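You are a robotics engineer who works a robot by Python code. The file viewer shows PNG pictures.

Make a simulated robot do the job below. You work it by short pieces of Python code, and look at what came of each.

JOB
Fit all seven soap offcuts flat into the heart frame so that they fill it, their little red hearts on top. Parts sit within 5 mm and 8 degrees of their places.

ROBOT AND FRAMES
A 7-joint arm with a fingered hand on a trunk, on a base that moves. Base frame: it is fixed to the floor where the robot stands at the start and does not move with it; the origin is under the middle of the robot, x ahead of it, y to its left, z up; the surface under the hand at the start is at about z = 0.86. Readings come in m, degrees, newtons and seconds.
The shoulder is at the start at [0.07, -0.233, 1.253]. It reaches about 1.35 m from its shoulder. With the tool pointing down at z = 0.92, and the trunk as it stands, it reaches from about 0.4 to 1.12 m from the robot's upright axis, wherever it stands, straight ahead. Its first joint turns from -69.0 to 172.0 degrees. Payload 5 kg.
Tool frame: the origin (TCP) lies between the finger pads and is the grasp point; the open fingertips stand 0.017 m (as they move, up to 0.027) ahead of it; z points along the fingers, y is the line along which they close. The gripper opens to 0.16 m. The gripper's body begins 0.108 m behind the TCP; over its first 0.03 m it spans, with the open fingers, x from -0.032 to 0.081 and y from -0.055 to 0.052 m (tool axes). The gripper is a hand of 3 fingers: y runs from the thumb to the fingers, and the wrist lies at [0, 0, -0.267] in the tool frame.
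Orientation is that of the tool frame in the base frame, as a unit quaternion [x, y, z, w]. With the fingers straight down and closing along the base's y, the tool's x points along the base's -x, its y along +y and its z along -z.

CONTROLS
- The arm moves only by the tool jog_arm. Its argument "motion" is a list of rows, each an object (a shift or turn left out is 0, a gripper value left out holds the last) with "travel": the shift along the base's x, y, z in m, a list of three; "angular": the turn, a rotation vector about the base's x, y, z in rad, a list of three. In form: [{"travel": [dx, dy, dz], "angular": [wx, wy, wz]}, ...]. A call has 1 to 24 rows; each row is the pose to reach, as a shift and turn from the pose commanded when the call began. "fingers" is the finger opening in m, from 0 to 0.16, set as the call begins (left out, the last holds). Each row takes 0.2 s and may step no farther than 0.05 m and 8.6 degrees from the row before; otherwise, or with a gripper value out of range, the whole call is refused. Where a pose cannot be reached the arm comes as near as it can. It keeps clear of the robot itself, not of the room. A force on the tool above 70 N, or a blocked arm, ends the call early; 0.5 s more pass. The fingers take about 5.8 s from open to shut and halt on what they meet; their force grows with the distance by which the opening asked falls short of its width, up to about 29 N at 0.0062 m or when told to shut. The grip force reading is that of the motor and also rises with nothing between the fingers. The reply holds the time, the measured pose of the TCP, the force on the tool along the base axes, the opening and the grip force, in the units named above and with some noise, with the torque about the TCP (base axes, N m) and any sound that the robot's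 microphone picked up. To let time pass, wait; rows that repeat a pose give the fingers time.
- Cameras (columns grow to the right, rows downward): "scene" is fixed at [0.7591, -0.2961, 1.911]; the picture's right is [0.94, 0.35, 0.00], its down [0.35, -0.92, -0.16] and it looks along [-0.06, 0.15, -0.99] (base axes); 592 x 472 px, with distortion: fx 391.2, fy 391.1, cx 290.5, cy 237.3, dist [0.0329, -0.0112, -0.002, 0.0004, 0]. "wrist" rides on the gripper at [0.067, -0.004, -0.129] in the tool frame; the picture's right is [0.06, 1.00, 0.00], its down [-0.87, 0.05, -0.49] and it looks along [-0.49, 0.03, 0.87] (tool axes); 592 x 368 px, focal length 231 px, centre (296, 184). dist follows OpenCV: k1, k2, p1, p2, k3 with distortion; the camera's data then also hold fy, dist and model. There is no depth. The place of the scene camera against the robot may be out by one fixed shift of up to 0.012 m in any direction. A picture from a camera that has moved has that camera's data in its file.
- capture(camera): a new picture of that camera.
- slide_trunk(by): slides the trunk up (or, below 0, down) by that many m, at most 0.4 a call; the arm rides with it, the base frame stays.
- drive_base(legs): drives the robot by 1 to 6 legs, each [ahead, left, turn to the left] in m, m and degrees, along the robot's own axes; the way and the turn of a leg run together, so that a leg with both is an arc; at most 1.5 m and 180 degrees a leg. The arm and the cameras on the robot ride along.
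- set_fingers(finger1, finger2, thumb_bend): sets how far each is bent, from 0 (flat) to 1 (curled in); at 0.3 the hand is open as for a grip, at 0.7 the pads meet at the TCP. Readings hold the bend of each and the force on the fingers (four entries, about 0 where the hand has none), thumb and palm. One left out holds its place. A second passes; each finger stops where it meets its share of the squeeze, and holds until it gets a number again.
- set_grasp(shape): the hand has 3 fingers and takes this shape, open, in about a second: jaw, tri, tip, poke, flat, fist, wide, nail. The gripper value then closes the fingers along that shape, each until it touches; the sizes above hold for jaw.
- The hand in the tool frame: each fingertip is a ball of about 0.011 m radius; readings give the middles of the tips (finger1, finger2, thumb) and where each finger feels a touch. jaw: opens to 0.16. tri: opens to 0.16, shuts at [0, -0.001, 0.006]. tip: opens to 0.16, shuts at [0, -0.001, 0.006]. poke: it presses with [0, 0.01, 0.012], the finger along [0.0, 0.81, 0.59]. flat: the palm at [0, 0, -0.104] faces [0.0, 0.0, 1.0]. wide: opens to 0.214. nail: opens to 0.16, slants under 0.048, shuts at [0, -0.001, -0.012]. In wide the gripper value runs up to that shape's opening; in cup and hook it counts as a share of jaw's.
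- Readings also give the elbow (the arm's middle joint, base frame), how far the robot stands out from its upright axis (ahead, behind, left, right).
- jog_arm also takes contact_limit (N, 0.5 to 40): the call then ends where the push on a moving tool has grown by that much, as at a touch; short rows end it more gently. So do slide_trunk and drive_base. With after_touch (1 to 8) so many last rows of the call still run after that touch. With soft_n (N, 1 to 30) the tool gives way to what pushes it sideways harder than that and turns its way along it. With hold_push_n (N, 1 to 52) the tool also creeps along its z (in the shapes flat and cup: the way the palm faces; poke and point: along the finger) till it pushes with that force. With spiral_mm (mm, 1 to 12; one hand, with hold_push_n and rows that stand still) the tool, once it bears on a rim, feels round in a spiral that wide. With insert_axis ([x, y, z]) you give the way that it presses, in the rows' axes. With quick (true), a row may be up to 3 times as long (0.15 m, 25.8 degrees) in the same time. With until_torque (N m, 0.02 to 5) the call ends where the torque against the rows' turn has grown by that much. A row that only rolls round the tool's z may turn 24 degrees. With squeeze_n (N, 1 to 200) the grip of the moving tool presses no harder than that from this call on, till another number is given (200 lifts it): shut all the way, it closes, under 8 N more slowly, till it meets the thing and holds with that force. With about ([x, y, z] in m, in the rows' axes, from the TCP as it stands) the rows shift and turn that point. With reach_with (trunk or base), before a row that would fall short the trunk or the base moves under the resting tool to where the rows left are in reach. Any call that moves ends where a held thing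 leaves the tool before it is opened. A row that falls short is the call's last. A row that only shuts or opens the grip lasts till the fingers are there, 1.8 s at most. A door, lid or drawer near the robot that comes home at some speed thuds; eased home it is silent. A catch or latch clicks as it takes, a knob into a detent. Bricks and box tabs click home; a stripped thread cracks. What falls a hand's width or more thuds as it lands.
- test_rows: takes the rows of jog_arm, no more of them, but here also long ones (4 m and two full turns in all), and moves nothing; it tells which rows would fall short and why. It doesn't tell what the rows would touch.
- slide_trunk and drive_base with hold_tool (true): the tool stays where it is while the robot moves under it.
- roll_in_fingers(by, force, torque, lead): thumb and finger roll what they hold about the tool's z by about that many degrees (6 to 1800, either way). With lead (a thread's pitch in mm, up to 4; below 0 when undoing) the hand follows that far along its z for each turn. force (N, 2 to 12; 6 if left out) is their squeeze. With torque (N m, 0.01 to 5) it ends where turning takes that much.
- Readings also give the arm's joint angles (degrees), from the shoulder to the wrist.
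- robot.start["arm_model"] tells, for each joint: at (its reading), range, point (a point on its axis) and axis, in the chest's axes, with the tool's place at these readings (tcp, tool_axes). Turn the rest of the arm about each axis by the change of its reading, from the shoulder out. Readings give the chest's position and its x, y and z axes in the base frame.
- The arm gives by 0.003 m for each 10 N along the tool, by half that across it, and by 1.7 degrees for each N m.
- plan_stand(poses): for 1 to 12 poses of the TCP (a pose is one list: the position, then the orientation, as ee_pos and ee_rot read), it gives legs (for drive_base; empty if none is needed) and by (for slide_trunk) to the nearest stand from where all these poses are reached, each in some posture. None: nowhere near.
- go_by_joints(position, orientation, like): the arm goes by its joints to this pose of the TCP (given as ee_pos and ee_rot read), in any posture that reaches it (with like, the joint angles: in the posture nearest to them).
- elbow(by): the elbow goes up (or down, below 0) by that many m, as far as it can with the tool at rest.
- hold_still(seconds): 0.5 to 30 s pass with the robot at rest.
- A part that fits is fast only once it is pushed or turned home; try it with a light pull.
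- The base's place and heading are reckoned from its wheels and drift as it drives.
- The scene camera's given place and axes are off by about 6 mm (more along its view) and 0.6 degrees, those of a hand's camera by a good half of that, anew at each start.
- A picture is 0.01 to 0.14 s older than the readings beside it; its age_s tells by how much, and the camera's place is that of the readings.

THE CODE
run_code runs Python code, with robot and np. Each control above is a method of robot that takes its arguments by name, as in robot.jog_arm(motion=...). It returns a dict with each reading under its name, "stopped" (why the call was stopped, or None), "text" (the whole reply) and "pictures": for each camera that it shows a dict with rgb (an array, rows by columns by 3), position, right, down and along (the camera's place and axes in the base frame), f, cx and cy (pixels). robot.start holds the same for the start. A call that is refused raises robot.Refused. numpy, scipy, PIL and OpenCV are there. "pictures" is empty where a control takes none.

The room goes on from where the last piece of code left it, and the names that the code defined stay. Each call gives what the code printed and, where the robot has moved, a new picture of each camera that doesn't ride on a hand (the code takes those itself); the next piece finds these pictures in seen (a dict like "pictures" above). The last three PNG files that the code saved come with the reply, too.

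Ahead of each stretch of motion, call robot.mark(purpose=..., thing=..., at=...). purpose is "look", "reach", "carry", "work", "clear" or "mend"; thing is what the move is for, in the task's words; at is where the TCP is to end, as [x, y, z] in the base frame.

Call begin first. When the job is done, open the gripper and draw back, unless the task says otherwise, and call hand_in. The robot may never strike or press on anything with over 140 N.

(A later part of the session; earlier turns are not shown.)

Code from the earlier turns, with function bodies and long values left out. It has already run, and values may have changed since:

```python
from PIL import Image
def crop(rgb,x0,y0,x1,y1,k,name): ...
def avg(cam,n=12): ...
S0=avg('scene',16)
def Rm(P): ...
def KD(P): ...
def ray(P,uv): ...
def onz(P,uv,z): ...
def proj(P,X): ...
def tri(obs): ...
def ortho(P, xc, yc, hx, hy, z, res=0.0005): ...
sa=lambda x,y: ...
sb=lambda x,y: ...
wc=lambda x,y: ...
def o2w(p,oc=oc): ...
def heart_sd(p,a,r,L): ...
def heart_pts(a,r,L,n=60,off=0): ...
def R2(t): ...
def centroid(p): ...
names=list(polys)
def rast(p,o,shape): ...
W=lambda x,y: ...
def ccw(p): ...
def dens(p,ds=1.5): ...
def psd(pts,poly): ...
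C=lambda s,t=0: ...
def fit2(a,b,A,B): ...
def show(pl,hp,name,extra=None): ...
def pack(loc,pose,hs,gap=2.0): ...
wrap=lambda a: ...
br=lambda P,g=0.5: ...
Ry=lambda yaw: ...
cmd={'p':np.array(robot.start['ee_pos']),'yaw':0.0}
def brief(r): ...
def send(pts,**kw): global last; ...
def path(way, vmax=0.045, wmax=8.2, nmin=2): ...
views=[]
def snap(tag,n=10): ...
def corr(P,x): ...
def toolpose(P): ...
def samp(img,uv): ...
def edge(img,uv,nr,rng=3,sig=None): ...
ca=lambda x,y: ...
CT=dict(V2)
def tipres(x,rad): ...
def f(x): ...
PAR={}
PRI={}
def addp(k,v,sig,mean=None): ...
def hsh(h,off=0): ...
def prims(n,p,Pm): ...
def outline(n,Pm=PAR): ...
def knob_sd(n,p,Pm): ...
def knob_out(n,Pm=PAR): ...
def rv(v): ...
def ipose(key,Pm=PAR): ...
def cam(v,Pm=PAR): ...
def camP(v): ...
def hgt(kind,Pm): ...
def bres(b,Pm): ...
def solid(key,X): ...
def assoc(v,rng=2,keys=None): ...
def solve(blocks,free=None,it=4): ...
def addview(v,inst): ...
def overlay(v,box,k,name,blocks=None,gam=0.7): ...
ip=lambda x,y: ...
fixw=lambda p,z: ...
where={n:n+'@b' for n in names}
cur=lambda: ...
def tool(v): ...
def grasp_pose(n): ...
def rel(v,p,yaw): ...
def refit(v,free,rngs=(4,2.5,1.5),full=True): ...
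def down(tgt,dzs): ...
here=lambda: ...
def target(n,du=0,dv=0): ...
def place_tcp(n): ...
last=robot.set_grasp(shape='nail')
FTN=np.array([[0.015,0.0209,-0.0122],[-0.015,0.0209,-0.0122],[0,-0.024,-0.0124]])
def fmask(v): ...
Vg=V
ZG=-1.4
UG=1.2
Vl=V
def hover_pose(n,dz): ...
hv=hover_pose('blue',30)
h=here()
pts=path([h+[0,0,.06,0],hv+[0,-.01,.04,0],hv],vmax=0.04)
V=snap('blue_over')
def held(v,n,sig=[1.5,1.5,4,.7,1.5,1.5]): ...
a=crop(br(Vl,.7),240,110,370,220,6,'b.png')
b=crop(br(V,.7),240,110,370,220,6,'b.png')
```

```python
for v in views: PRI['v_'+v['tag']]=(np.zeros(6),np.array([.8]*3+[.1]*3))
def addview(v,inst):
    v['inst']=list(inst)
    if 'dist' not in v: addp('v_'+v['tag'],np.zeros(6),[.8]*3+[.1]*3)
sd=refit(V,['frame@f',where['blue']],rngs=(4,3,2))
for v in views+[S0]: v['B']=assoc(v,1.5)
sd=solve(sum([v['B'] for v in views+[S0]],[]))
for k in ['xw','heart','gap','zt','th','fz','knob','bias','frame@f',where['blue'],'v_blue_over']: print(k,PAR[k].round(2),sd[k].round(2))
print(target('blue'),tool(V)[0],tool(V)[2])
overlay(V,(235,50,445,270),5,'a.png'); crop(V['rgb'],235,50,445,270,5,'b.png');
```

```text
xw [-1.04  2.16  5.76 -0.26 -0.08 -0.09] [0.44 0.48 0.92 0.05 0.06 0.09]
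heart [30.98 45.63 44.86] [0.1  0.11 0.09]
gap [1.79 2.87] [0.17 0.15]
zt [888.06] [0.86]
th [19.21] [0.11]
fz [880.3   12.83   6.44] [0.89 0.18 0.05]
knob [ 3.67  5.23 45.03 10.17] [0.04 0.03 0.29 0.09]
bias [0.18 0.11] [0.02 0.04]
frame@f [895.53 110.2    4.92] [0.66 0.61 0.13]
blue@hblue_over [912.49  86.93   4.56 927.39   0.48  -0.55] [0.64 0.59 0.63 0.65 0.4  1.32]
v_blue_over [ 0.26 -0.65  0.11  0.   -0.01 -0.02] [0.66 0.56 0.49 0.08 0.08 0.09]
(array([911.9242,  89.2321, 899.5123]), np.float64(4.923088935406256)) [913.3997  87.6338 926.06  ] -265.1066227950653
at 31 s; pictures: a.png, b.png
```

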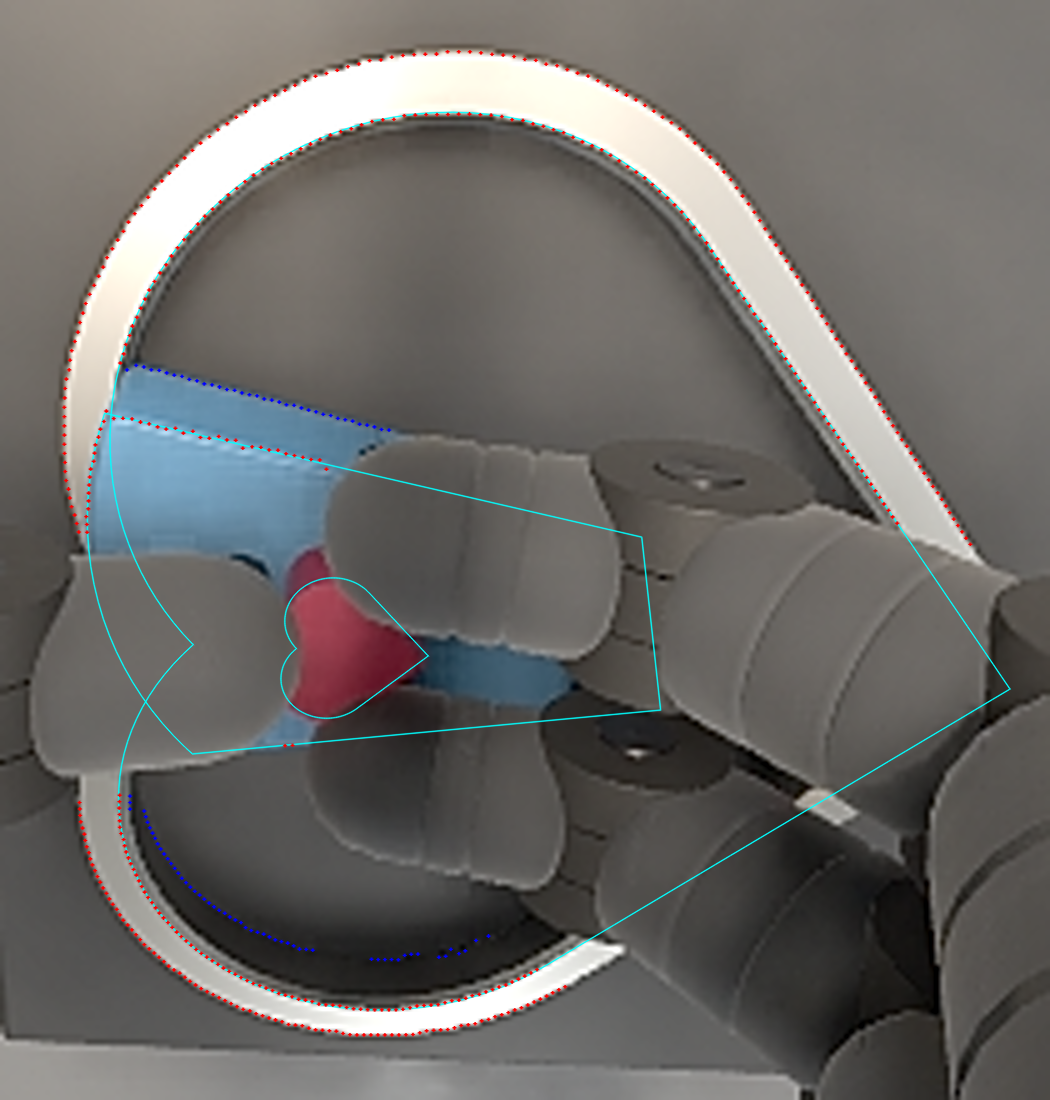

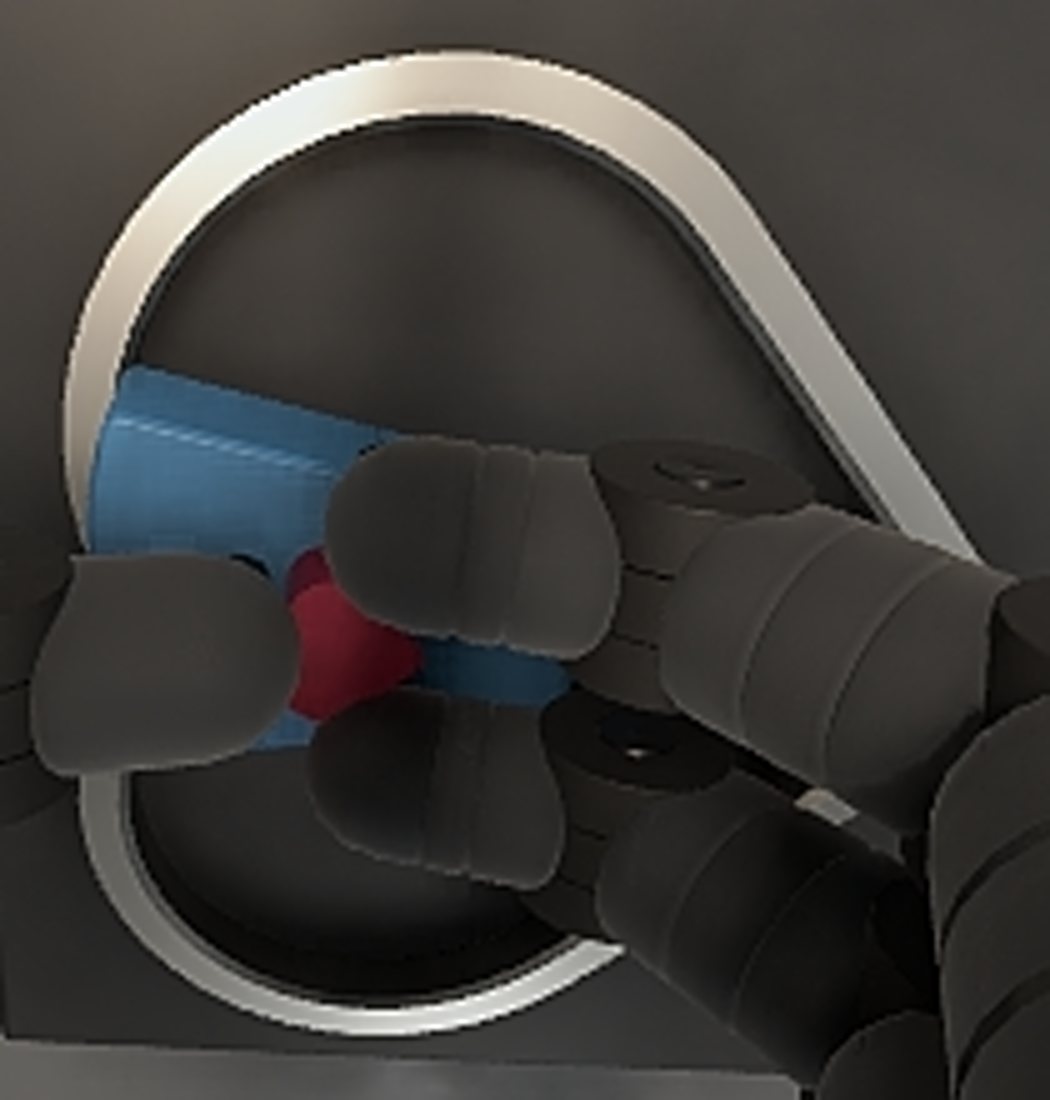

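```python
def err(n,du=0,dv=0):
    q=PAR[where[n]]; p,y=target(n,du,dv); o,R=ipose(where[n]); mid=o+R@np.r_[PAR['k_'+n][:2],-12]
    return np.r_[p[:2]-mid[:2],p[2]-12-mid[2],wrap(y-q[2])]
def goal(n,du=0,dv=0): return here()+err(n,du,dv)*[.001,.001,.001,1]
g=goal('blue'); print(err('blue'))
brief(send(down(g,[24,18,14.5])))
V=snap('blue_rim'); held(V,'blue'); refit(V,[where['blue']],rngs=(3,2)); print(err('blue'),PAR[where['blue']],tool(V)[0],PAR['v_blue_rim'],PAR['frame@f'],PAR['fz'])
overlay(V,(225,50,445,290),4,'a.png')
```

```text
[ -0.6798   2.1983 -27.8825   0.3608]
{'stopped': None, 't': 32.3, 'ee_pos': [0.9126, 0.0903, 0.9134], 'ee_rot': [0.74, -0.673, -0.002, -0.001], 'wrist_force': [0.5, -0.9, 0.4], 'wrist_torque': [-0.04, -0.03, -0.01], 'width': 0.0019, 'gripper_force': 5.0, 'finger forces': [1.4, 2.3, 0.1, 0.1, 3.5, 0.1], 'fingertips': [[0.0149, 0.0101, -0.0119], [-0.0148, 0.0103, -0.0115], [0.0001, -0.0139, -0.0136]], 'joint angles': [104.4, 1.9, -116.2, 65.8, -71.9, 23.5, -31.0]}
[ -0.2899  -0.3568 -15.8208   0.2258] [911.3745  89.5348   4.7504 914.8941   0.559   -0.1804] [911.9891  90.1448 913.7362] [-0.8979 -0.3191  0.0661 -0.0687 -0.0311 -0.0892] [894.7465 110.2105   4.9761] [879.8831  13.1604   6.4293]
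at 32 s; pictures: scene, a.png
```

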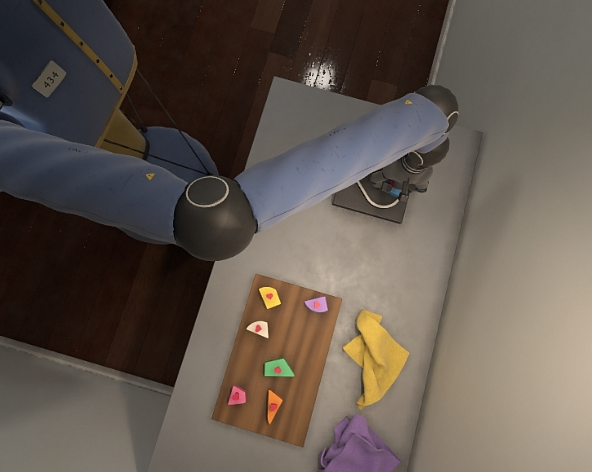

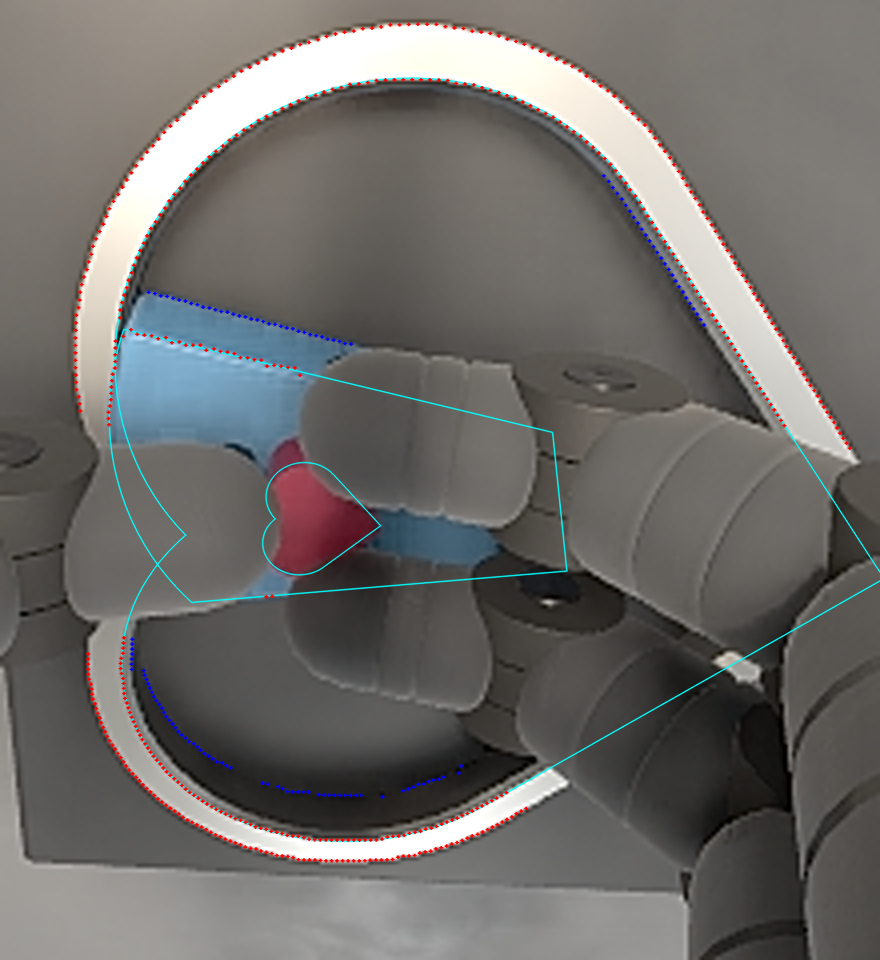

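```python
g=goal('blue')
brief(send(down(g,[12,8,5,3,2,1,0,-1,-2]),contact_limit=2.0)); print(last.get('touch'))
V=snap('blue_down'); held(V,'blue'); refit(V,[where['blue']],rngs=(3,2)); print(err('blue'),PAR[where['blue']],tool(V)[0],PAR['v_blue_down'],PAR['frame@f'],PAR['fz'])
overlay(V,(225,50,445,290),4,'a.png')
```

```text
STOPPED stopped in row 9: the force on the tool changed by as much as was asked; the commanded pose now lies on the row's line, as far along as the tool got
{'stopped': "stopped in row 9: the force on the tool changed by as much as was asked; the commanded pose now lies on the row's line, as far along as the tool got", 't': 34.5, 'ee_pos': [0.9113, 0.0915, 0.9003], 'ee_rot': [0.74, -0.673, -0.002, -0.001], 'wrist_force': [-0.2, -0.3, -0.5], 'wrist_torque': [0.01, 0.02, 0.01], 'width': 0.0013, 'gripper_force': 4.6, 'finger forces': [1.6, 2.3, 0.1, 0.1, 3.6, 0.0], 'fingertips': [[0.0149, 0.0101, -0.0119], [-0.0148, 0.0103, -0.0115], [0.0004, -0.0136, -0.0133]], 'joint angles': [103.5, 1.9, -116.3, 65.8, -71.3, 22.7, -30.9]}
[[0.0084, 0.0033, -0.0106], [-0.0084, 0.0041, -0.0105], [-0.0007, -0.004, -0.0106]]
[ 0.804  -0.4705 -1.8002  0.8771] [910.6206  89.7708   4.0764 900.8441   0.1269   0.5632] [911.5614  90.3748 899.4303] [ 0.5422 -0.3628  0.6308 -0.0054 -0.0323 -0.0074] [894.9425 110.2482   4.9535] [879.8481  13.3678   6.419 ]
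at 35 s; pictures: scene, a.png
```

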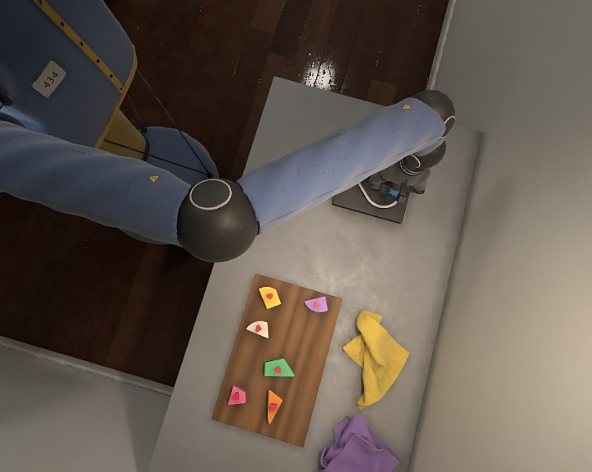

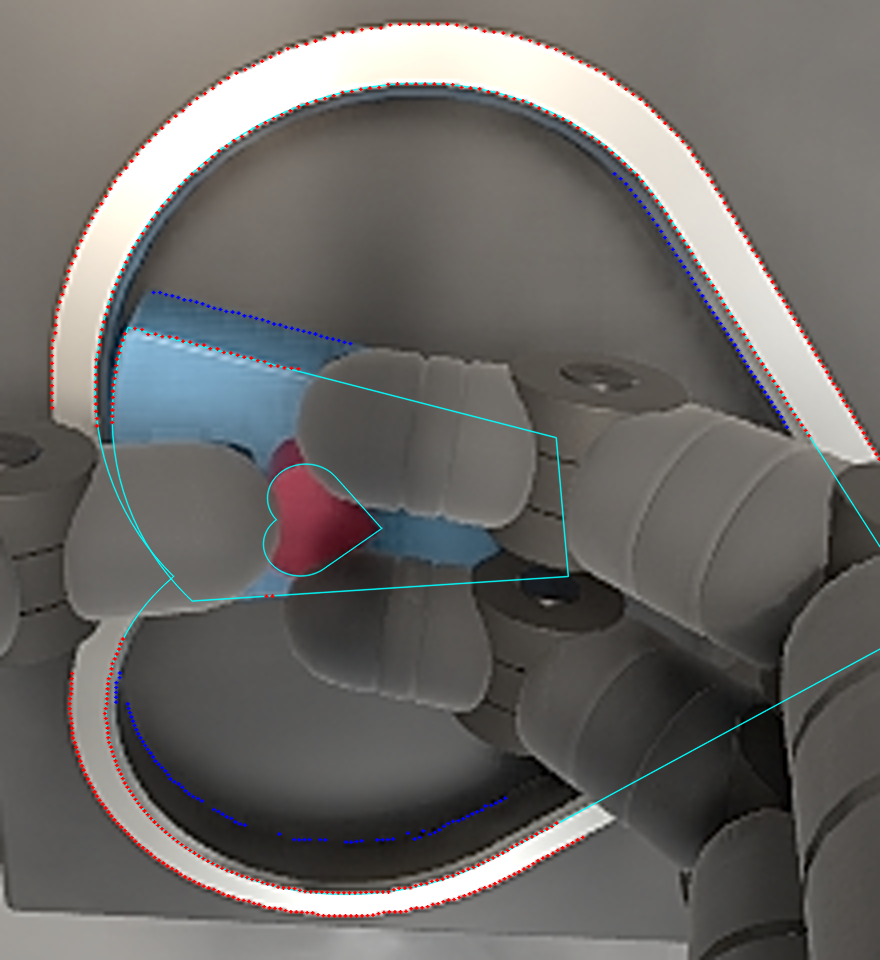

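```python
e=err('blue'); send([here()+[e[0]/1000,e[1]/1000,-0.0011,e[3]*.7]]); brief(last)
def release(n,w=0.014,up=28):
    robot.mark(purpose='clear',thing=n+' soap offcut',at=[float(x) for x in cmd['p']+[0,0,up/1000]])
    send([here()],fingers=w); brief(last)
    brief(send(down(here(),[3,10,20,up])))
    V=snap(n+'_placed'); p,y=target(n); where[n]=n+'@p'; addp(where[n],np.r_[p[:2],y,p[2]+.7,0,0],[3,3,5,1,.3,.3]); addview(V,cur()); refit(V,[where[n]],rngs=(3,2))
    for m in names:
        if '@p' in where[m]: print(m,'err',err(m).round(2))
    overlay(V,(200,30,460,290),4,'a.png'); return V
V=release('blue')
```

```text
{'stopped': None, 't': 35.1, 'ee_pos': [0.9139, 0.0906, 0.9003], 'ee_rot': [0.745, -0.668, -0.001, -0.001], 'wrist_force': [0.4, 0.6, 2.4], 'wrist_torque': [-0.02, -0.04, -0.02], 'width': 0.0012, 'gripper_force': 5.1, 'finger forces': [2.0, 3.3, 0.1, 0.0, 5.9, 0.0], 'fingertips': [[0.0158, 0.0085, -0.0125], [-0.0148, 0.0103, -0.0115], [0.0004, -0.0136, -0.0133]], 'joint angles': [103.5, 1.8, -116.6, 65.6, -71.2, 22.8, -31.7]}
{'stopped': None, 't': 36.6, 'ee_pos': [0.914, 0.0906, 0.8999], 'ee_rot': [0.745, -0.667, -0.002, 0.0], 'wrist_force': [-0.7, 0.2, 1.9], 'wrist_torque': [-0.01, 0.02, 0.0], 'width': 0.0177, 'gripper_force': 4.7, 'finger forces': [0.7, 0.8, 0.0, 0.0, 0.7, 0.0], 'fingertips': [[0.0152, 0.0198, -0.0124], [-0.0151, 0.0194, -0.0113], [-0.0001, -0.0197, -0.0143]], 'joint angles': [103.5, 1.8, -116.6, 65.5, -71.2, 22.9, -31.8]}
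STOPPED stopped in row 3: the held thing left the tool; the commanded pose is now the measured one
{'stopped': 'stopped in row 3: the held thing left the tool; the commanded pose is now the measured one', 't': 37.4, 'ee_pos': [0.912, 0.0906, 0.9092], 'ee_rot': [0.745, -0.668, -0.001, -0.001], 'wrist_force': [0.4, 0.1, 0.0], 'wrist_torque': [0.01, -0.01, 0.01], 'width': 0.0136, 'gripper_force': 0.0, 'finger forces': [0.0, 0.1, 0.0, 0.0, 0.0, 0.0], 'fingertips': [[0.0148, 0.0187, -0.0116], [-0.0142, 0.0168, -0.0121], [0.0, -0.0197, -0.0127]], 'joint angles': [104.1, 2.0, -116.3, 65.8, -71.7, 23.1, -31.8]}
blue err [-0.36 -0.11 -2.03  0.21]
at 37 s; pictures: scene, a.png
```

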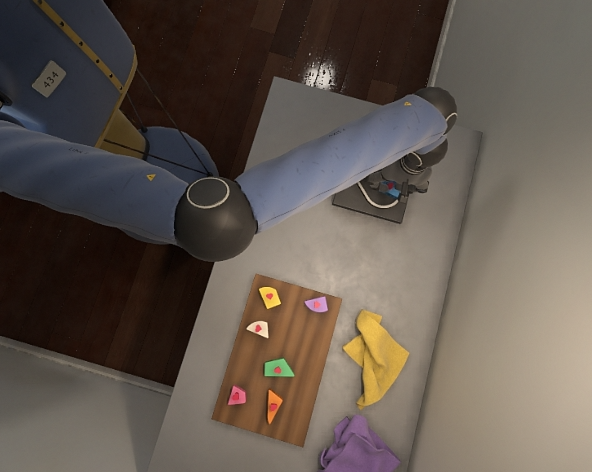

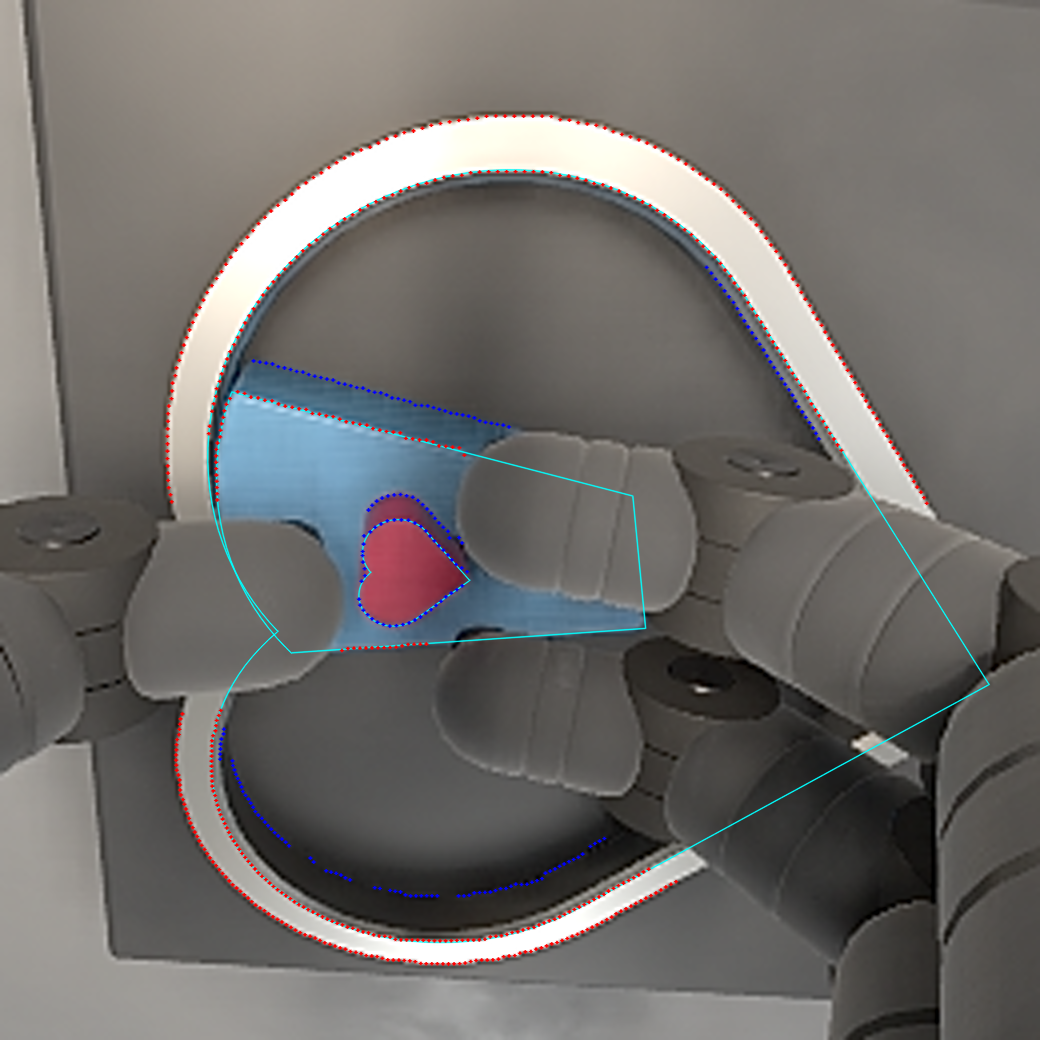

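```python
Pc=corr(CT,np.r_[PAR['xw'][:3]/1000,np.radians(PAR['xw'][3:])]); P2=dict(Pc); P2['position']=Pc['position']+[.03,0,0]
X,e=tri([(Pc,np.array([397.5,146.25])),(P2,np.array([382,198.75]))]); print(X,e)
d=ray(Pc,[204.5,161.25])[0]; Xt=Pc['position']+d*((X[0]-.015)*1.17-Pc['position'][0])/d[0]; print(Xt)
def clear(n,m,w):
    k=PAR['k_'+n][:2]; ko=knob_out(m); ko=np.vstack([ko,(ko+ko.mean(0))/2]); K=np.c_[ko,np.full(len(ko),10.2)]; out=[]
    for tip,dip,r in [(FTN[0],[.015,X[1],X[2]],10.3),(FTN[1],[-.015,X[1],X[2]],10.3),(FTN[2],[0,Xt[1],Xt[2]],11.8)]:
        s=np.sign(tip[1])*(w-22.5)/2; f=lambda p:np.array([k[0]+UG-(p[1]*1000+s),k[1]-p[0]*1000,-2-p[2]*1000+(1.3 if r>11 else 0)])
        a,b=f(tip),f(dip); t=np.clip((K-a)@(b-a)/((b-a)@(b-a)),0,1); out.append((np.linalg.norm(K-a-t[:,None]*(b-a),axis=1)-r-t).min())
    return min(out)
for n in names:
    print(n,PAR['k_'+n][:2].round(1),{m:(round(clear(n,m,2),1),round(clear(n,m,15),1)) for m in names if m!=n and min(clear(n,m,2),clear(n,m,15))<6})
```

```text
[ 0.0261  0.0456 -0.0194] [array([0.02, 0.  ]), array([-0.01, -0.  ])]
[ 0.013  -0.0469 -0.0209]
yellow [19.2 19.6] {'purple': (np.float64(0.4), np.float64(1.7)), 'green': (np.float64(0.7), np.float64(-2.8))}
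purple [ 9.7 54.2] {'green': (np.float64(-1.1), np.float64(-2.1))}
white [ 11.2 -54.2] {'blue': (np.float64(2.9), np.float64(7.5)), 'orange': (np.float64(-0.2), np.float64(-3.8))}
blue [ 14.5 -22.2] {'white': (np.float64(-0.9), np.float64(2.8)), 'orange': (np.float64(2.6), np.float64(-2.2))}
green [-27.9  23.6] {'yellow': (np.float64(-3.1), np.float64(-5.0)), 'pink': (np.float64(-5.6), np.float64(-7.1))}
pink [-61.8   3. ] {'green': (np.float64(1.6), np.float64(0.7))}
orange [-36.4 -37.7] {'white': (np.float64(1.9), np.float64(-0.1)), 'blue': (np.float64(3.1), np.float64(0.2))}
at 37 s; pictures: none, as the robot has not moved
```

```python
def clear(n,m,w,lift=0,rot=0):
    k=PAR['k_'+n][:2]; ko=knob_out(m); ko=(np.vstack([ko,(ko+ko.mean(0))/2])-k)@R2(np.radians(rot))+k; K=np.c_[ko,np.full(len(ko),10.1-lift)]; out=[]
    for tip,dip,r,rj in [(FTN[0],[.015,X[1],X[2]],10.1,11.1),(FTN[1],[-.015,X[1],X[2]],10.1,11.1),(FTN[2],[0,Xt[1],Xt[2]],11.8,13)]:
        sg=np.sign(tip[1]); s=sg*(w-22.5)/2; f=lambda p:np.array([k[0]+UG-(p[1]*1000+s),k[1]-p[0]*1000,-1.6-p[2]*1000+(1.3 if r>11 else 0)])
        a,b=f(tip),f(dip); c=b+30*np.array([-sg*.7,0,.7])
        for a_,b_ in((a,b),(b,c)):
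            t=np.clip((K-a_)@(b_-a_)/((b_-a_)@(b_-a_)),0,1); out.append((np.linalg.norm(K-a_-t[:,None]*(b_-a_),axis=1)-r).min())
        d=K-b; out.append(np.maximum(np.hypot(d[:,0],d[:,2])-rj,np.abs(d[:,1])-rj).min())
    return min(out)
def need(n,m,w): return next(l for l in np.arange(-3,12,.25) if clear(n,m,w,l)>0)
for n in names: print(n,{m:(float(need(n,m,2)),float(need(n,m,8)),round(float(clear(n,m,2)),1)) for m in names if m!=n and (need(n,m,8)>-3 or clear(n,m,2)<3)})
def tst(pts):
    print(robot.test_rows(motion=[{'travel':[float(v) for v in np.array(p[:3])-cmd['p']],'angular':[0,0,float(np.radians(p[3]-cmd['yaw']))]} for p in pts])['text'].split('\n')[0])
for n,alts in [('white',(-81,279)),('purple',(-69,291)),('yellow',(212,)),('pink',(251,-109))]:
    gp,_=grasp_pose(n)
    for y in alts:
        h=here(); g=np.r_[gp/1000+[0,0,.014],y]; print(n,y,end=' '); tst([h+(g-h)*s+[0,0,.05*np.sin(np.pi*s),0] for s in np.linspace(.1,1,10)])
```

```text
yellow {'purple': (-3.0, -3.0, 0.6), 'green': (0.5, 2.5, -0.2)}
purple {'green': (3.5, 3.5, -3.4)}
white {'orange': (-0.25, 2.25, 0.2)}
blue {'white': (3.25, -3.0, -0.7), 'orange': (-3.0, -0.5, 2.8)}
green {'yellow': (2.75, 3.25, -2.5), 'pink': (4.5, 5.25, -4.2)}
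pink {'green': (2.75, 2.25, -1.3)}
orange {'white': (2.5, 2.75, -1.8), 'blue': (1.75, 2.5, -1.1)}
white -81 every row is in reach
white 279 would fall short: row 8, 9, 10 (row 8: joint 3, 7 at its end (1 is at the shoulder); short by 0.008 m and 3.0 degrees; another posture of the arm reaches the last pose; with reach_with the robot looks for a place from which the rows are in reach)
purple -69 every row is in reach
purple 291 would fall short: row 8, 9, 10 (row 8: joint 3, 7 at its end (1 is at the shoulder); short by 0.017 m and 8.0 degrees; another posture of the arm reaches the last pose; with reach_with the robot looks for a place from which the rows are in reach)
yellow 212 every row is in reach
pink 251 would fall short: row 9, 10 (row 9: joint 3, 7 at its end (1 is at the shoulder); short by 0.058 m and 14.0 degrees; another posture of the arm reaches the last pose; with reach_with the robot looks for a place from which the rows are in reach)
pink -109 every row is in reach
at 37 s; pictures: scene
```

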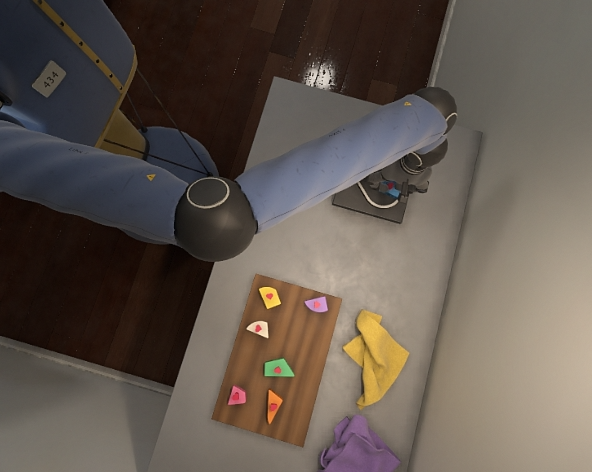

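```python
def rises(pts): return np.round(np.c_[np.linalg.norm(pts[:,:2]-cmd['p'][:2],axis=1),pts[:,2]]*1000).astype(int).tolist()
def approach(n,yaw0,pre=None):
    gp,gy=grasp_pose(n); gy=yaw0+wrap(gy-yaw0)
    robot.mark(purpose='reach',thing=n+' soap offcut',at=[float(x) for x in gp/1000])
    cmd['p']=tool(views[-1])[0]/1000
    h=here(); g=np.r_[gp/1000+[0,0,.017],gy]
    pts=path([h+[0,0,.075,0],g+[0,0,.085,0],g],vmax=0.045,wmax=8.5); print(len(pts),rises(pts[:3]),rises(pts[-3:]))
    brief(send(pts,fingers=0.017)); return locate(n)
def locate(n):
    V=snap(n+'_pre'); addview(V,cur()); refit(V,[where[n],'k_'+n],rngs=(5,3,2)); gp,gy=grasp_pose(n); print('grasp',gp,gy,'tool',tool(V)[0],tool(V)[2],PAR['k_'+n],PAR['v_'+V['tag']])
    overlay(V,(190,50,410,240),5,'a.png'); return V
V=approach('yellow',212)
```

```text
16 [[6, 924], [30, 940], [61, 950]] [[401, 937], [425, 919], [430, 903]]
{'stopped': None, 't': 41.1, 'ee_pos': [0.718, -0.2923, 0.9015], 'ee_rot': [0.962, 0.274, 0.0, -0.001], 'wrist_force': [-1.5, -0.2, 0.3], 'wrist_torque': [-0.01, 0.02, -0.02], 'width': 0.0171, 'gripper_force': 0.1, 'finger forces': [0.1, 0.0, 0.0, 0.0, 0.0, 0.0], 'fingertips': [[0.0153, 0.0193, -0.0118], [-0.0151, 0.0192, -0.0117], [-0.0003, -0.0203, -0.0136]], 'joint angles': [116.6, 43.7, -126.9, 111.6, -66.8, 10.9, -147.8]}
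grasp [ 716.0787 -293.8098  886.2829] 211.75265415510984 tool [ 717.0494 -293.8675  901.9436] -148.20959148206833 [19.0906 19.5185  0.5295] [ 0.5522  0.3471 -0.9069  0.07    0.0235  0.0235]
at 41 s; pictures: scene, a.png
```

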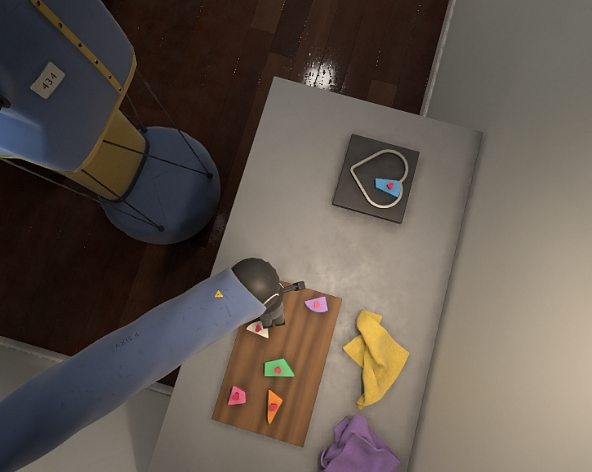

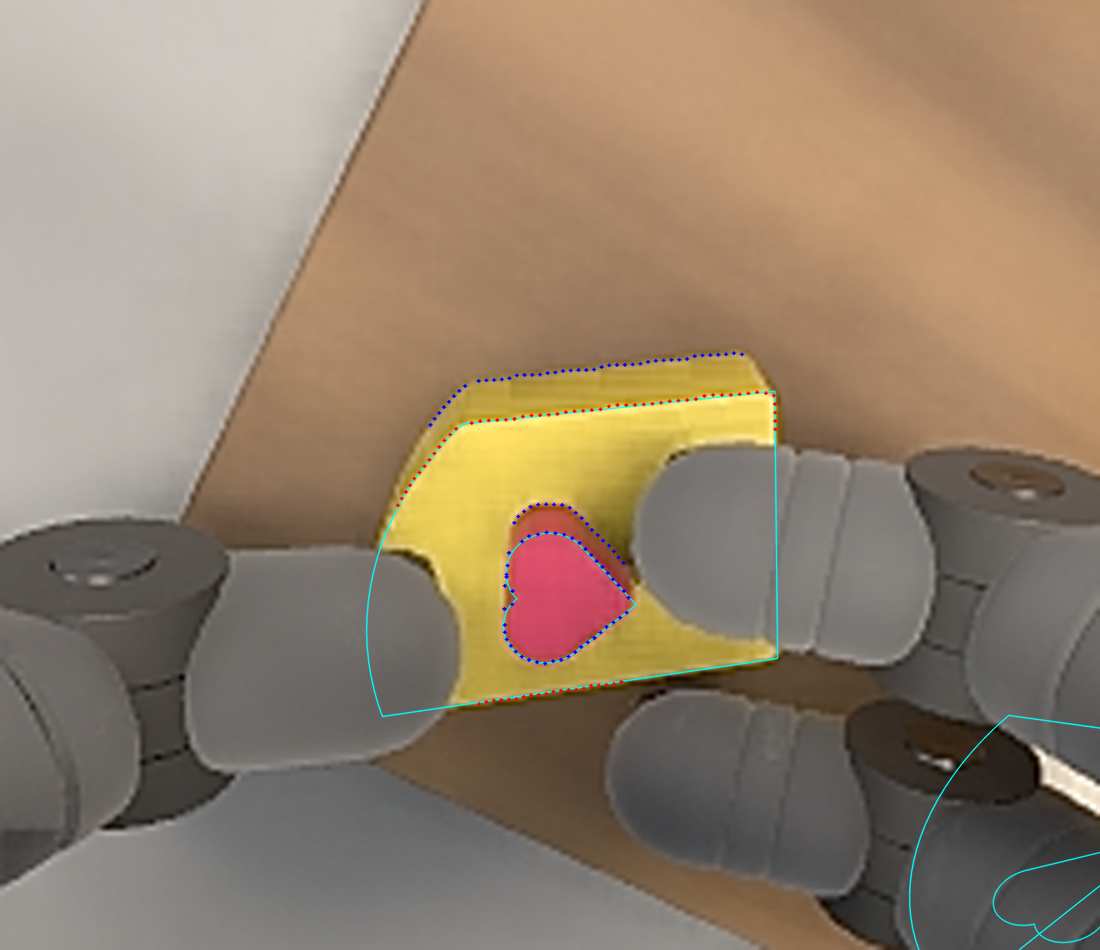

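```python
def grip(n,V):
    gp,gy=grasp_pose(n); tg=rel(V,gp,gy)
    brief(send(down(tg,[11,6,2.5,0.5,-0.7])))
    for _ in range(2):
        if sum(last['finger forces'])>1.8: break
        brief(send([here()]*3,hold_push_n=3))
    brief(send([here()],fingers=0.0,squeeze_n=5,hold_push_n=3)); print(last.get('touch'))
    V=snap(n+'_grip'); views.pop(); k=where[n]
    addp(n+'@g',np.r_[PAR[k],PAR['zt'][0],0,0],[4,4,10,.5,1,1]); where[n]=n+'@g'; addview(V,cur()); refit(V,[n+'@g'],full=False)
    p,R,y=tool(V); q=PAR[n+'@g']; print(PAR[k],q,'in hand',(q[[0,1,3]]-p)@R,wrap(q[2]+90-y)); cmd['p']=p/1000
    overlay(V,(190,50,410,240),5,'a.png'); return V
Vg=grip('yellow',V)
```

```text
{'stopped': None, 't': 42.3, 'ee_pos': [0.7158, -0.293, 0.8871], 'ee_rot': [0.962, 0.273, 0.001, -0.002], 'wrist_force': [-0.4, -0.1, 0.2], 'wrist_torque': [0.01, 0.02, -0.03], 'width': 0.0171, 'gripper_force': 0.1, 'finger forces': [0.1, 0.0, 0.0, 0.1, 0.0, 0.1], 'fingertips': [[0.0153, 0.0193, -0.0118], [-0.0151, 0.0192, -0.0117], [-0.0003, -0.0203, -0.0136]], 'joint angles': [115.3, 43.7, -127.1, 111.5, -66.0, 9.8, -147.7]}
{'stopped': None, 't': 43.4, 'ee_pos': [0.7157, -0.2911, 0.8861], 'ee_rot': [0.962, 0.273, 0.001, -0.001], 'wrist_force': [0.0, -0.3, 4.2], 'wrist_torque': [0.0, 0.03, 0.04], 'width': 0.0177, 'gripper_force': 0.0, 'finger forces': [0.2, 2.2, 0.0, 0.0, 2.3, 0.0], 'fingertips': [[0.0153, 0.0193, -0.0118], [-0.0151, 0.0192, -0.0117], [0.0003, -0.0204, -0.0128]], 'joint angles': [115.2, 43.7, -127.0, 111.4, -66.0, 9.7, -147.7]}
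{'stopped': None, 't': 44.7, 'ee_pos': [0.7155, -0.2916, 0.8857], 'ee_rot': [0.962, 0.273, 0.001, -0.001], 'wrist_force': [-0.1, 1.6, 3.7], 'wrist_torque': [-0.01, 0.02, 0.01], 'width': 0.0029, 'gripper_force': 5.2, 'finger forces': [2.1, 2.8, 0.1, 0.0, 3.2, 0.0], 'fingertips': [[0.0153, 0.0103, -0.0115], [-0.0155, 0.0097, -0.0113], [-0.0001, -0.0145, -0.014]], 'joint angles': [115.2, 43.7, -127.1, 111.5, -66.0, 9.6, -147.7]}
[[0.0105, 0.0073, -0.0076], [-0.0124, 0.0081, -0.0064], [0.0001, -0.0052, -0.0109]]
[ 716.7102 -294.8302  121.7527] [ 716.5155 -295.2597  121.9084  887.5313    0.0874    0.5737] in hand [ 0.1549  0.8395 -1.7597] 0.16467997504173582
at 45 s; pictures: scene, a.png
```

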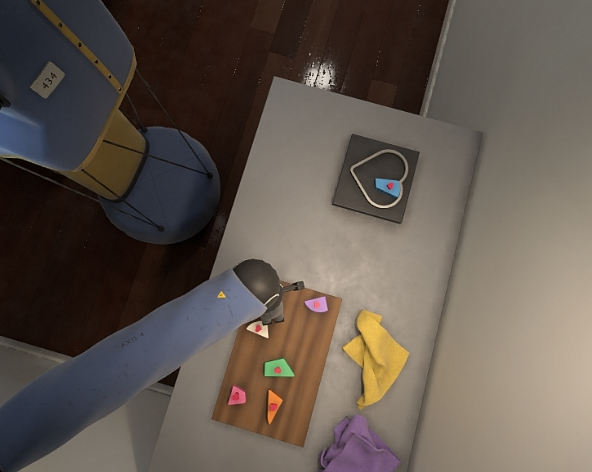

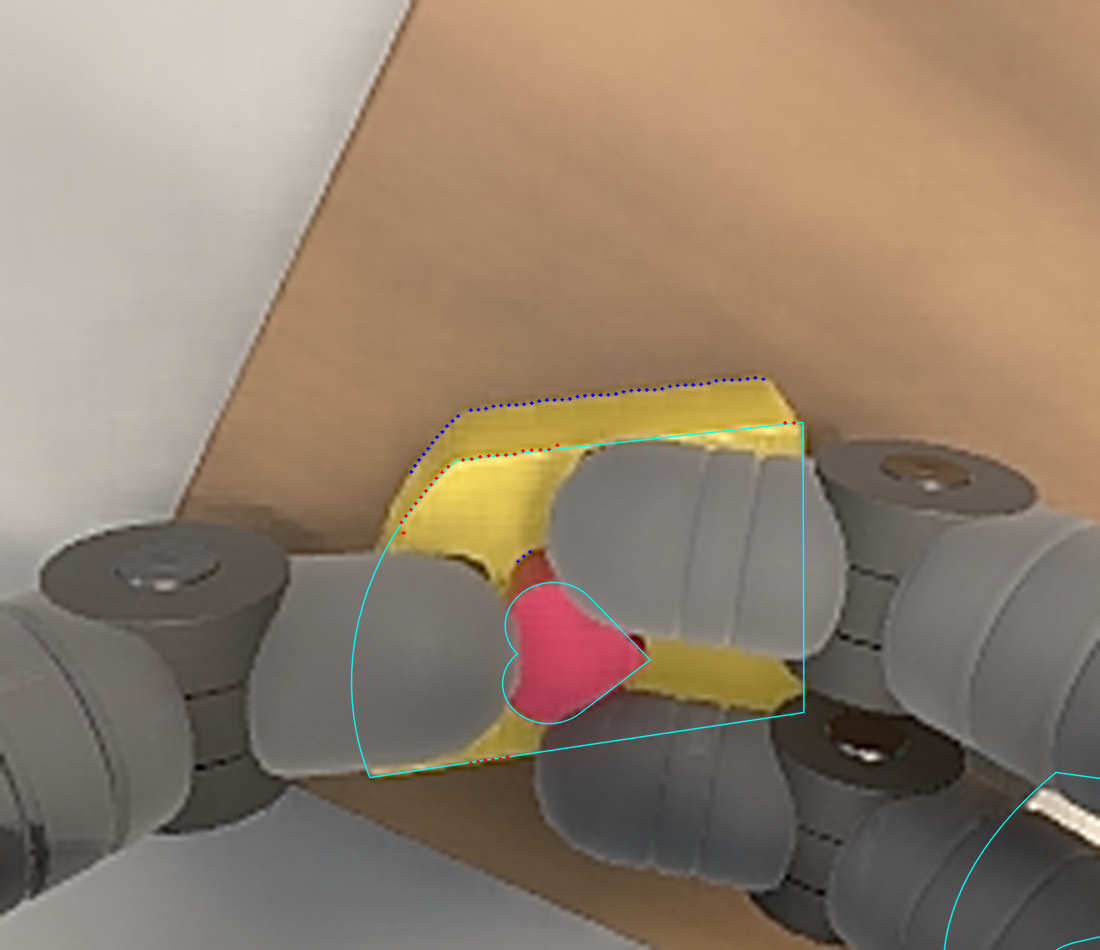

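```python
UG=1.0
def target(n,du=0,dv=0):
    o,R=ipose('frame@f'); p=o+R@np.r_[PAR['k_'+n][:2]+[du,dv],0]; p[2]=PAR['blue@p'][3]; return p,PAR['frame@f'][2]
def over(n,tag):
    V=snap(n+'_'+tag); held(V,n,sig=[1,1,3,.6,1.5,1.5]); sd=refit(V,[where[n]],rngs=(4,3,2)); p,R,y=tool(V); q=PAR[where[n]]
    print('err',err(n).round(2),q.round(2),sd[where[n]].round(2),'in hand',((q[[0,1,3]]-p)@R).round(2),round(wrap(q[2]+90-y),2),'tool',p,PAR['v_'+V['tag']])
    overlay(V,(200,30,460,290),4,'a.png'); return V
def carry(n,dz=27):
    robot.mark(purpose='carry',thing=n+' soap offcut',at=place_tcp(n))
    hv=hover_pose(n,dz); h0=here(); s=np.sign(hv[3]-h0[3]); big=abs(hv[3]-h0[3])>135
    lift=down(h0,[2,6,13])
    if big: lift+=[h0+[0,0,.022,s*3],h0+[0,0.001,.032,s*10],h0+[0,0.004,.042,s*18]]+([h0+[0,0.008,.05,s*25]] if abs(hv[3]-h0[3])>190 else []); brief(send(lift)); lift=[]
    if last['stopped'] and big: return
    h=lift[-1] if lift else here(); keep=dict(cmd); cmd['p']=h[:3]; cmd['yaw']=h[3]
    pts=path([h+([0,.03,.04,0] if big else [0,0,.075,0]),hv+[0,0,.085,0],hv],vmax=0.04,wmax=8.5); print(len(pts),rises(pts[:3]),rises(pts[-4:])); cmd.update(keep)
    brief(send(lift+list(pts))); print(last.get('touch'))
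    V=over(n,'over')
    a=crop(br(Vg,.7),240,100,380,230,5,'b.png'); b=crop(br(V,.7),240,100,380,230,5,'b.png'); Image.fromarray(np.hstack([a,b])).save('b.png'); return V
V=carry('yellow')
```

```text
16 [[6, 913], [30, 931], [64, 944]] [[406, 967], [440, 957], [465, 940], [470, 926]]
{'stopped': None, 't': 49.1, 'ee_pos': [0.9138, 0.134, 0.9266], 'ee_rot': [0.737, -0.676, 0.0, 0.0], 'wrist_force': [0.7, 0.4, -0.7], 'wrist_torque': [-0.01, -0.01, -0.01], 'width': 0.0006, 'gripper_force': 4.6, 'finger forces': [1.8, 2.3, 0.0, 0.0, 3.7, 0.0], 'fingertips': [[0.0151, 0.0097, -0.0116], [-0.0155, 0.0097, -0.0113], [-0.0001, -0.0135, -0.0129]], 'joint angles': [105.3, -2.5, -117.2, 61.9, -72.0, 26.1, -29.8]}
[[0.0078, 0.0035, -0.011], [-0.0083, 0.0025, -0.0085], [-0.0001, -0.0043, -0.0109]]
err [  0.32  -0.22 -27.24   1.73] [912.32 131.75   3.19 928.     0.47   1.3 ] [0.41 0.42 0.53 0.52 0.57 0.88] in hand [ 0.36  0.69 -1.36] -1.71 tool [912.973  132.1667 926.648 ] [ 0.3918 -1.0634  0.3316  0.0067  0.1448  0.1372]
at 49 s; pictures: scene, a.png, b.png
```

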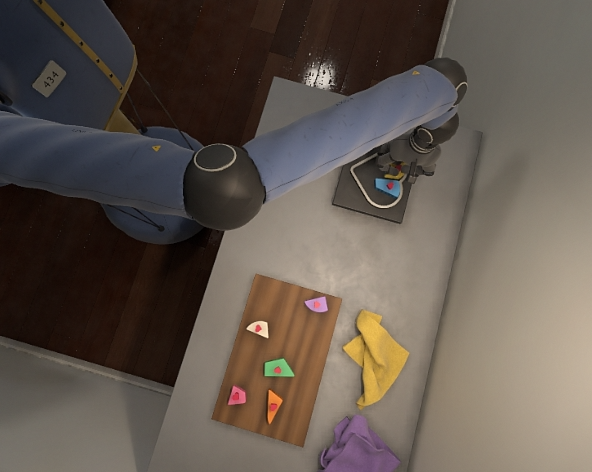

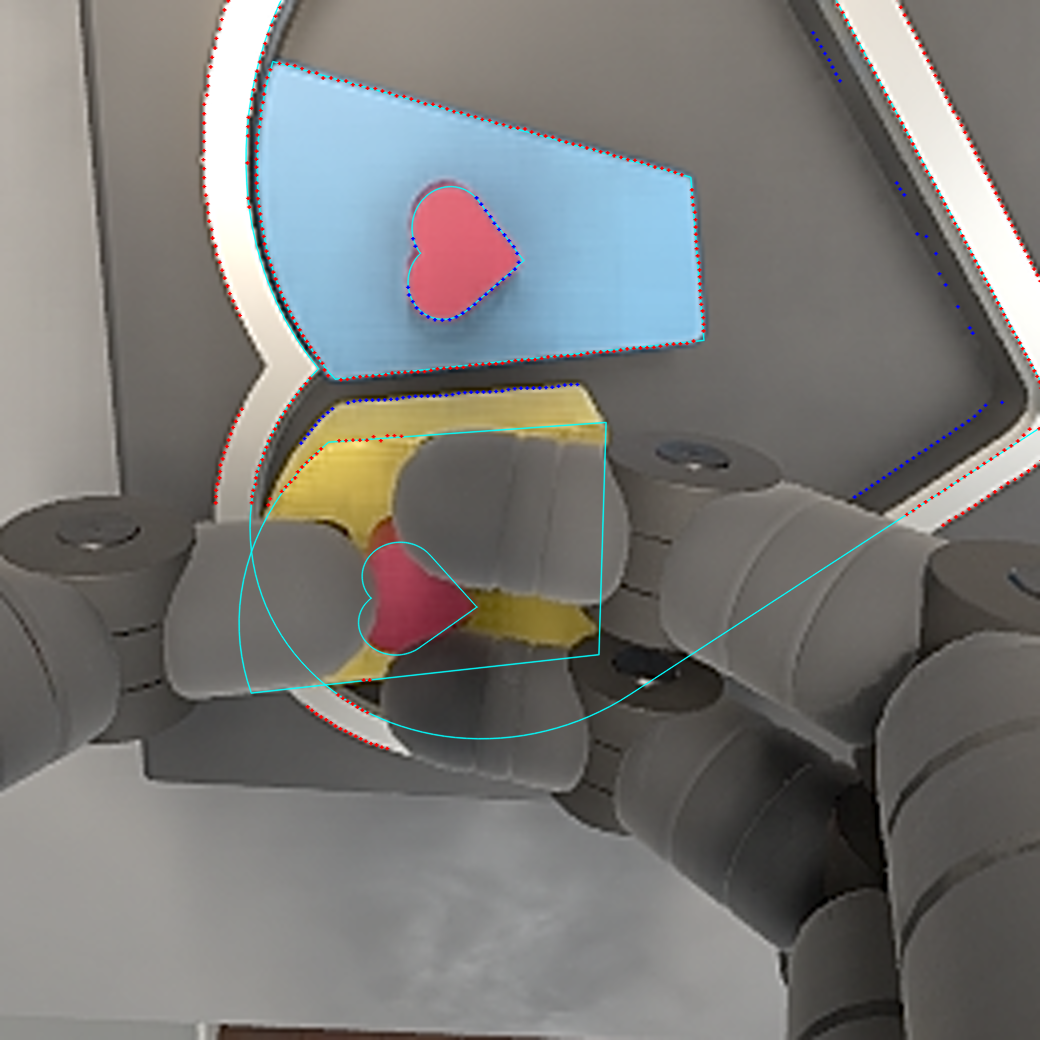

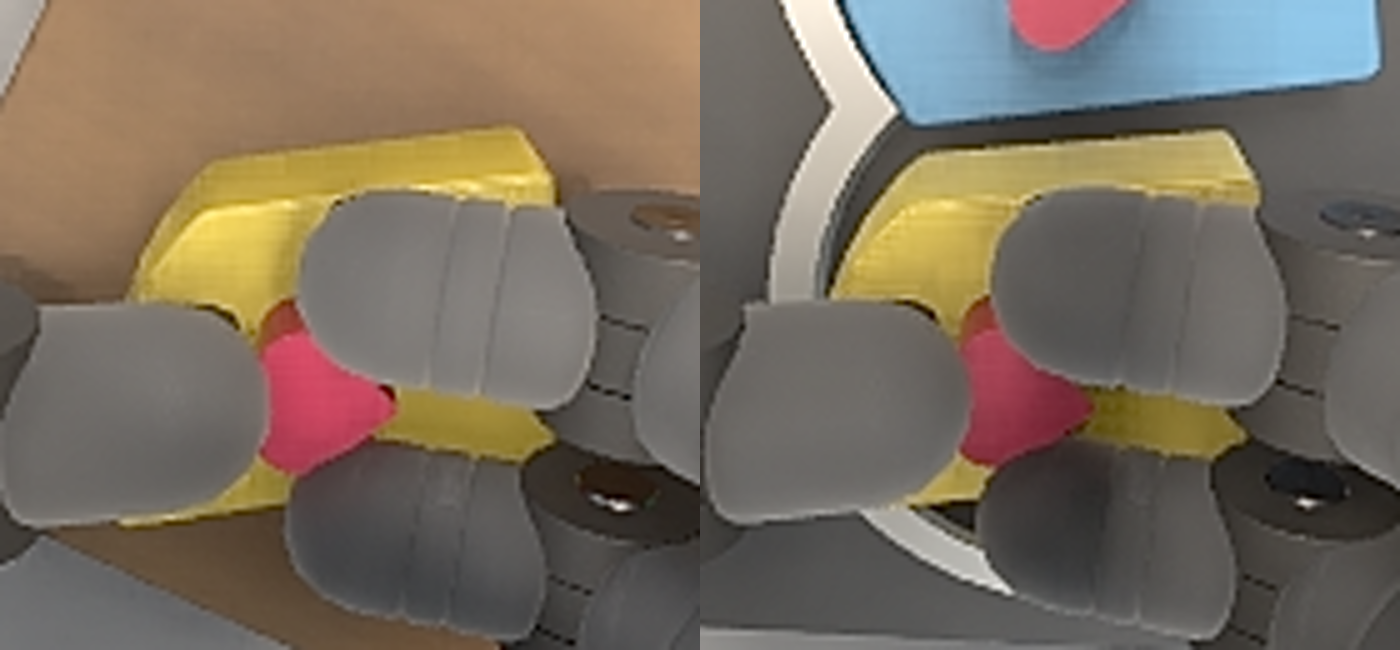

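```python
def insert(n,stop=3,du=0,dv=0):
    g=goal(n,du,dv); z0=-err(n)[2]; zs=[z0-2.5]+list(np.linspace(z0-6,stop,int(np.ceil((z0-6-stop)/4))+1))
    brief(send(down(g,zs),contact_limit=2.5)); print(last.get('touch')); return over(n,'in')
print(err('blue'))
V=insert('yellow')
```

```text
[-0.3767 -0.114  -0.0001  0.2937]
{'stopped': None, 't': 50.9, 'ee_pos': [0.9149, 0.1326, 0.901], 'ee_rot': [0.747, -0.665, -0.003, -0.001], 'wrist_force': [-0.5, -0.7, -0.3], 'wrist_torque': [-0.02, 0.04, 0.0], 'width': 0.0006, 'gripper_force': 4.7, 'finger forces': [1.8, 2.3, 0.0, 0.0, 3.7, 0.1], 'fingertips': [[0.0151, 0.0097, -0.0116], [-0.0155, 0.0097, -0.0113], [-0.0001, -0.0135, -0.0129]], 'joint angles': [103.7, -2.7, -117.9, 61.5, -70.7, 25.3, -31.5]}
[[0.0081, 0.0052, -0.0113], [-0.0078, 0.0026, -0.0092], [0.0002, -0.0039, -0.0111]]
err [-1.66 -0.13 -0.74  0.26] [913.87 131.69   4.69 901.51  -0.07  -0.27] [0.38 0.43 1.29 0.56 1.01 1.06] in hand [-0.13  0.64 -0.45] -2.05 tool [914.5199 131.6371 901.0555] [-0.2809  0.4926 -0.4139  0.0459  0.1088  0.0976]
at 51 s; pictures: scene, a.png
```

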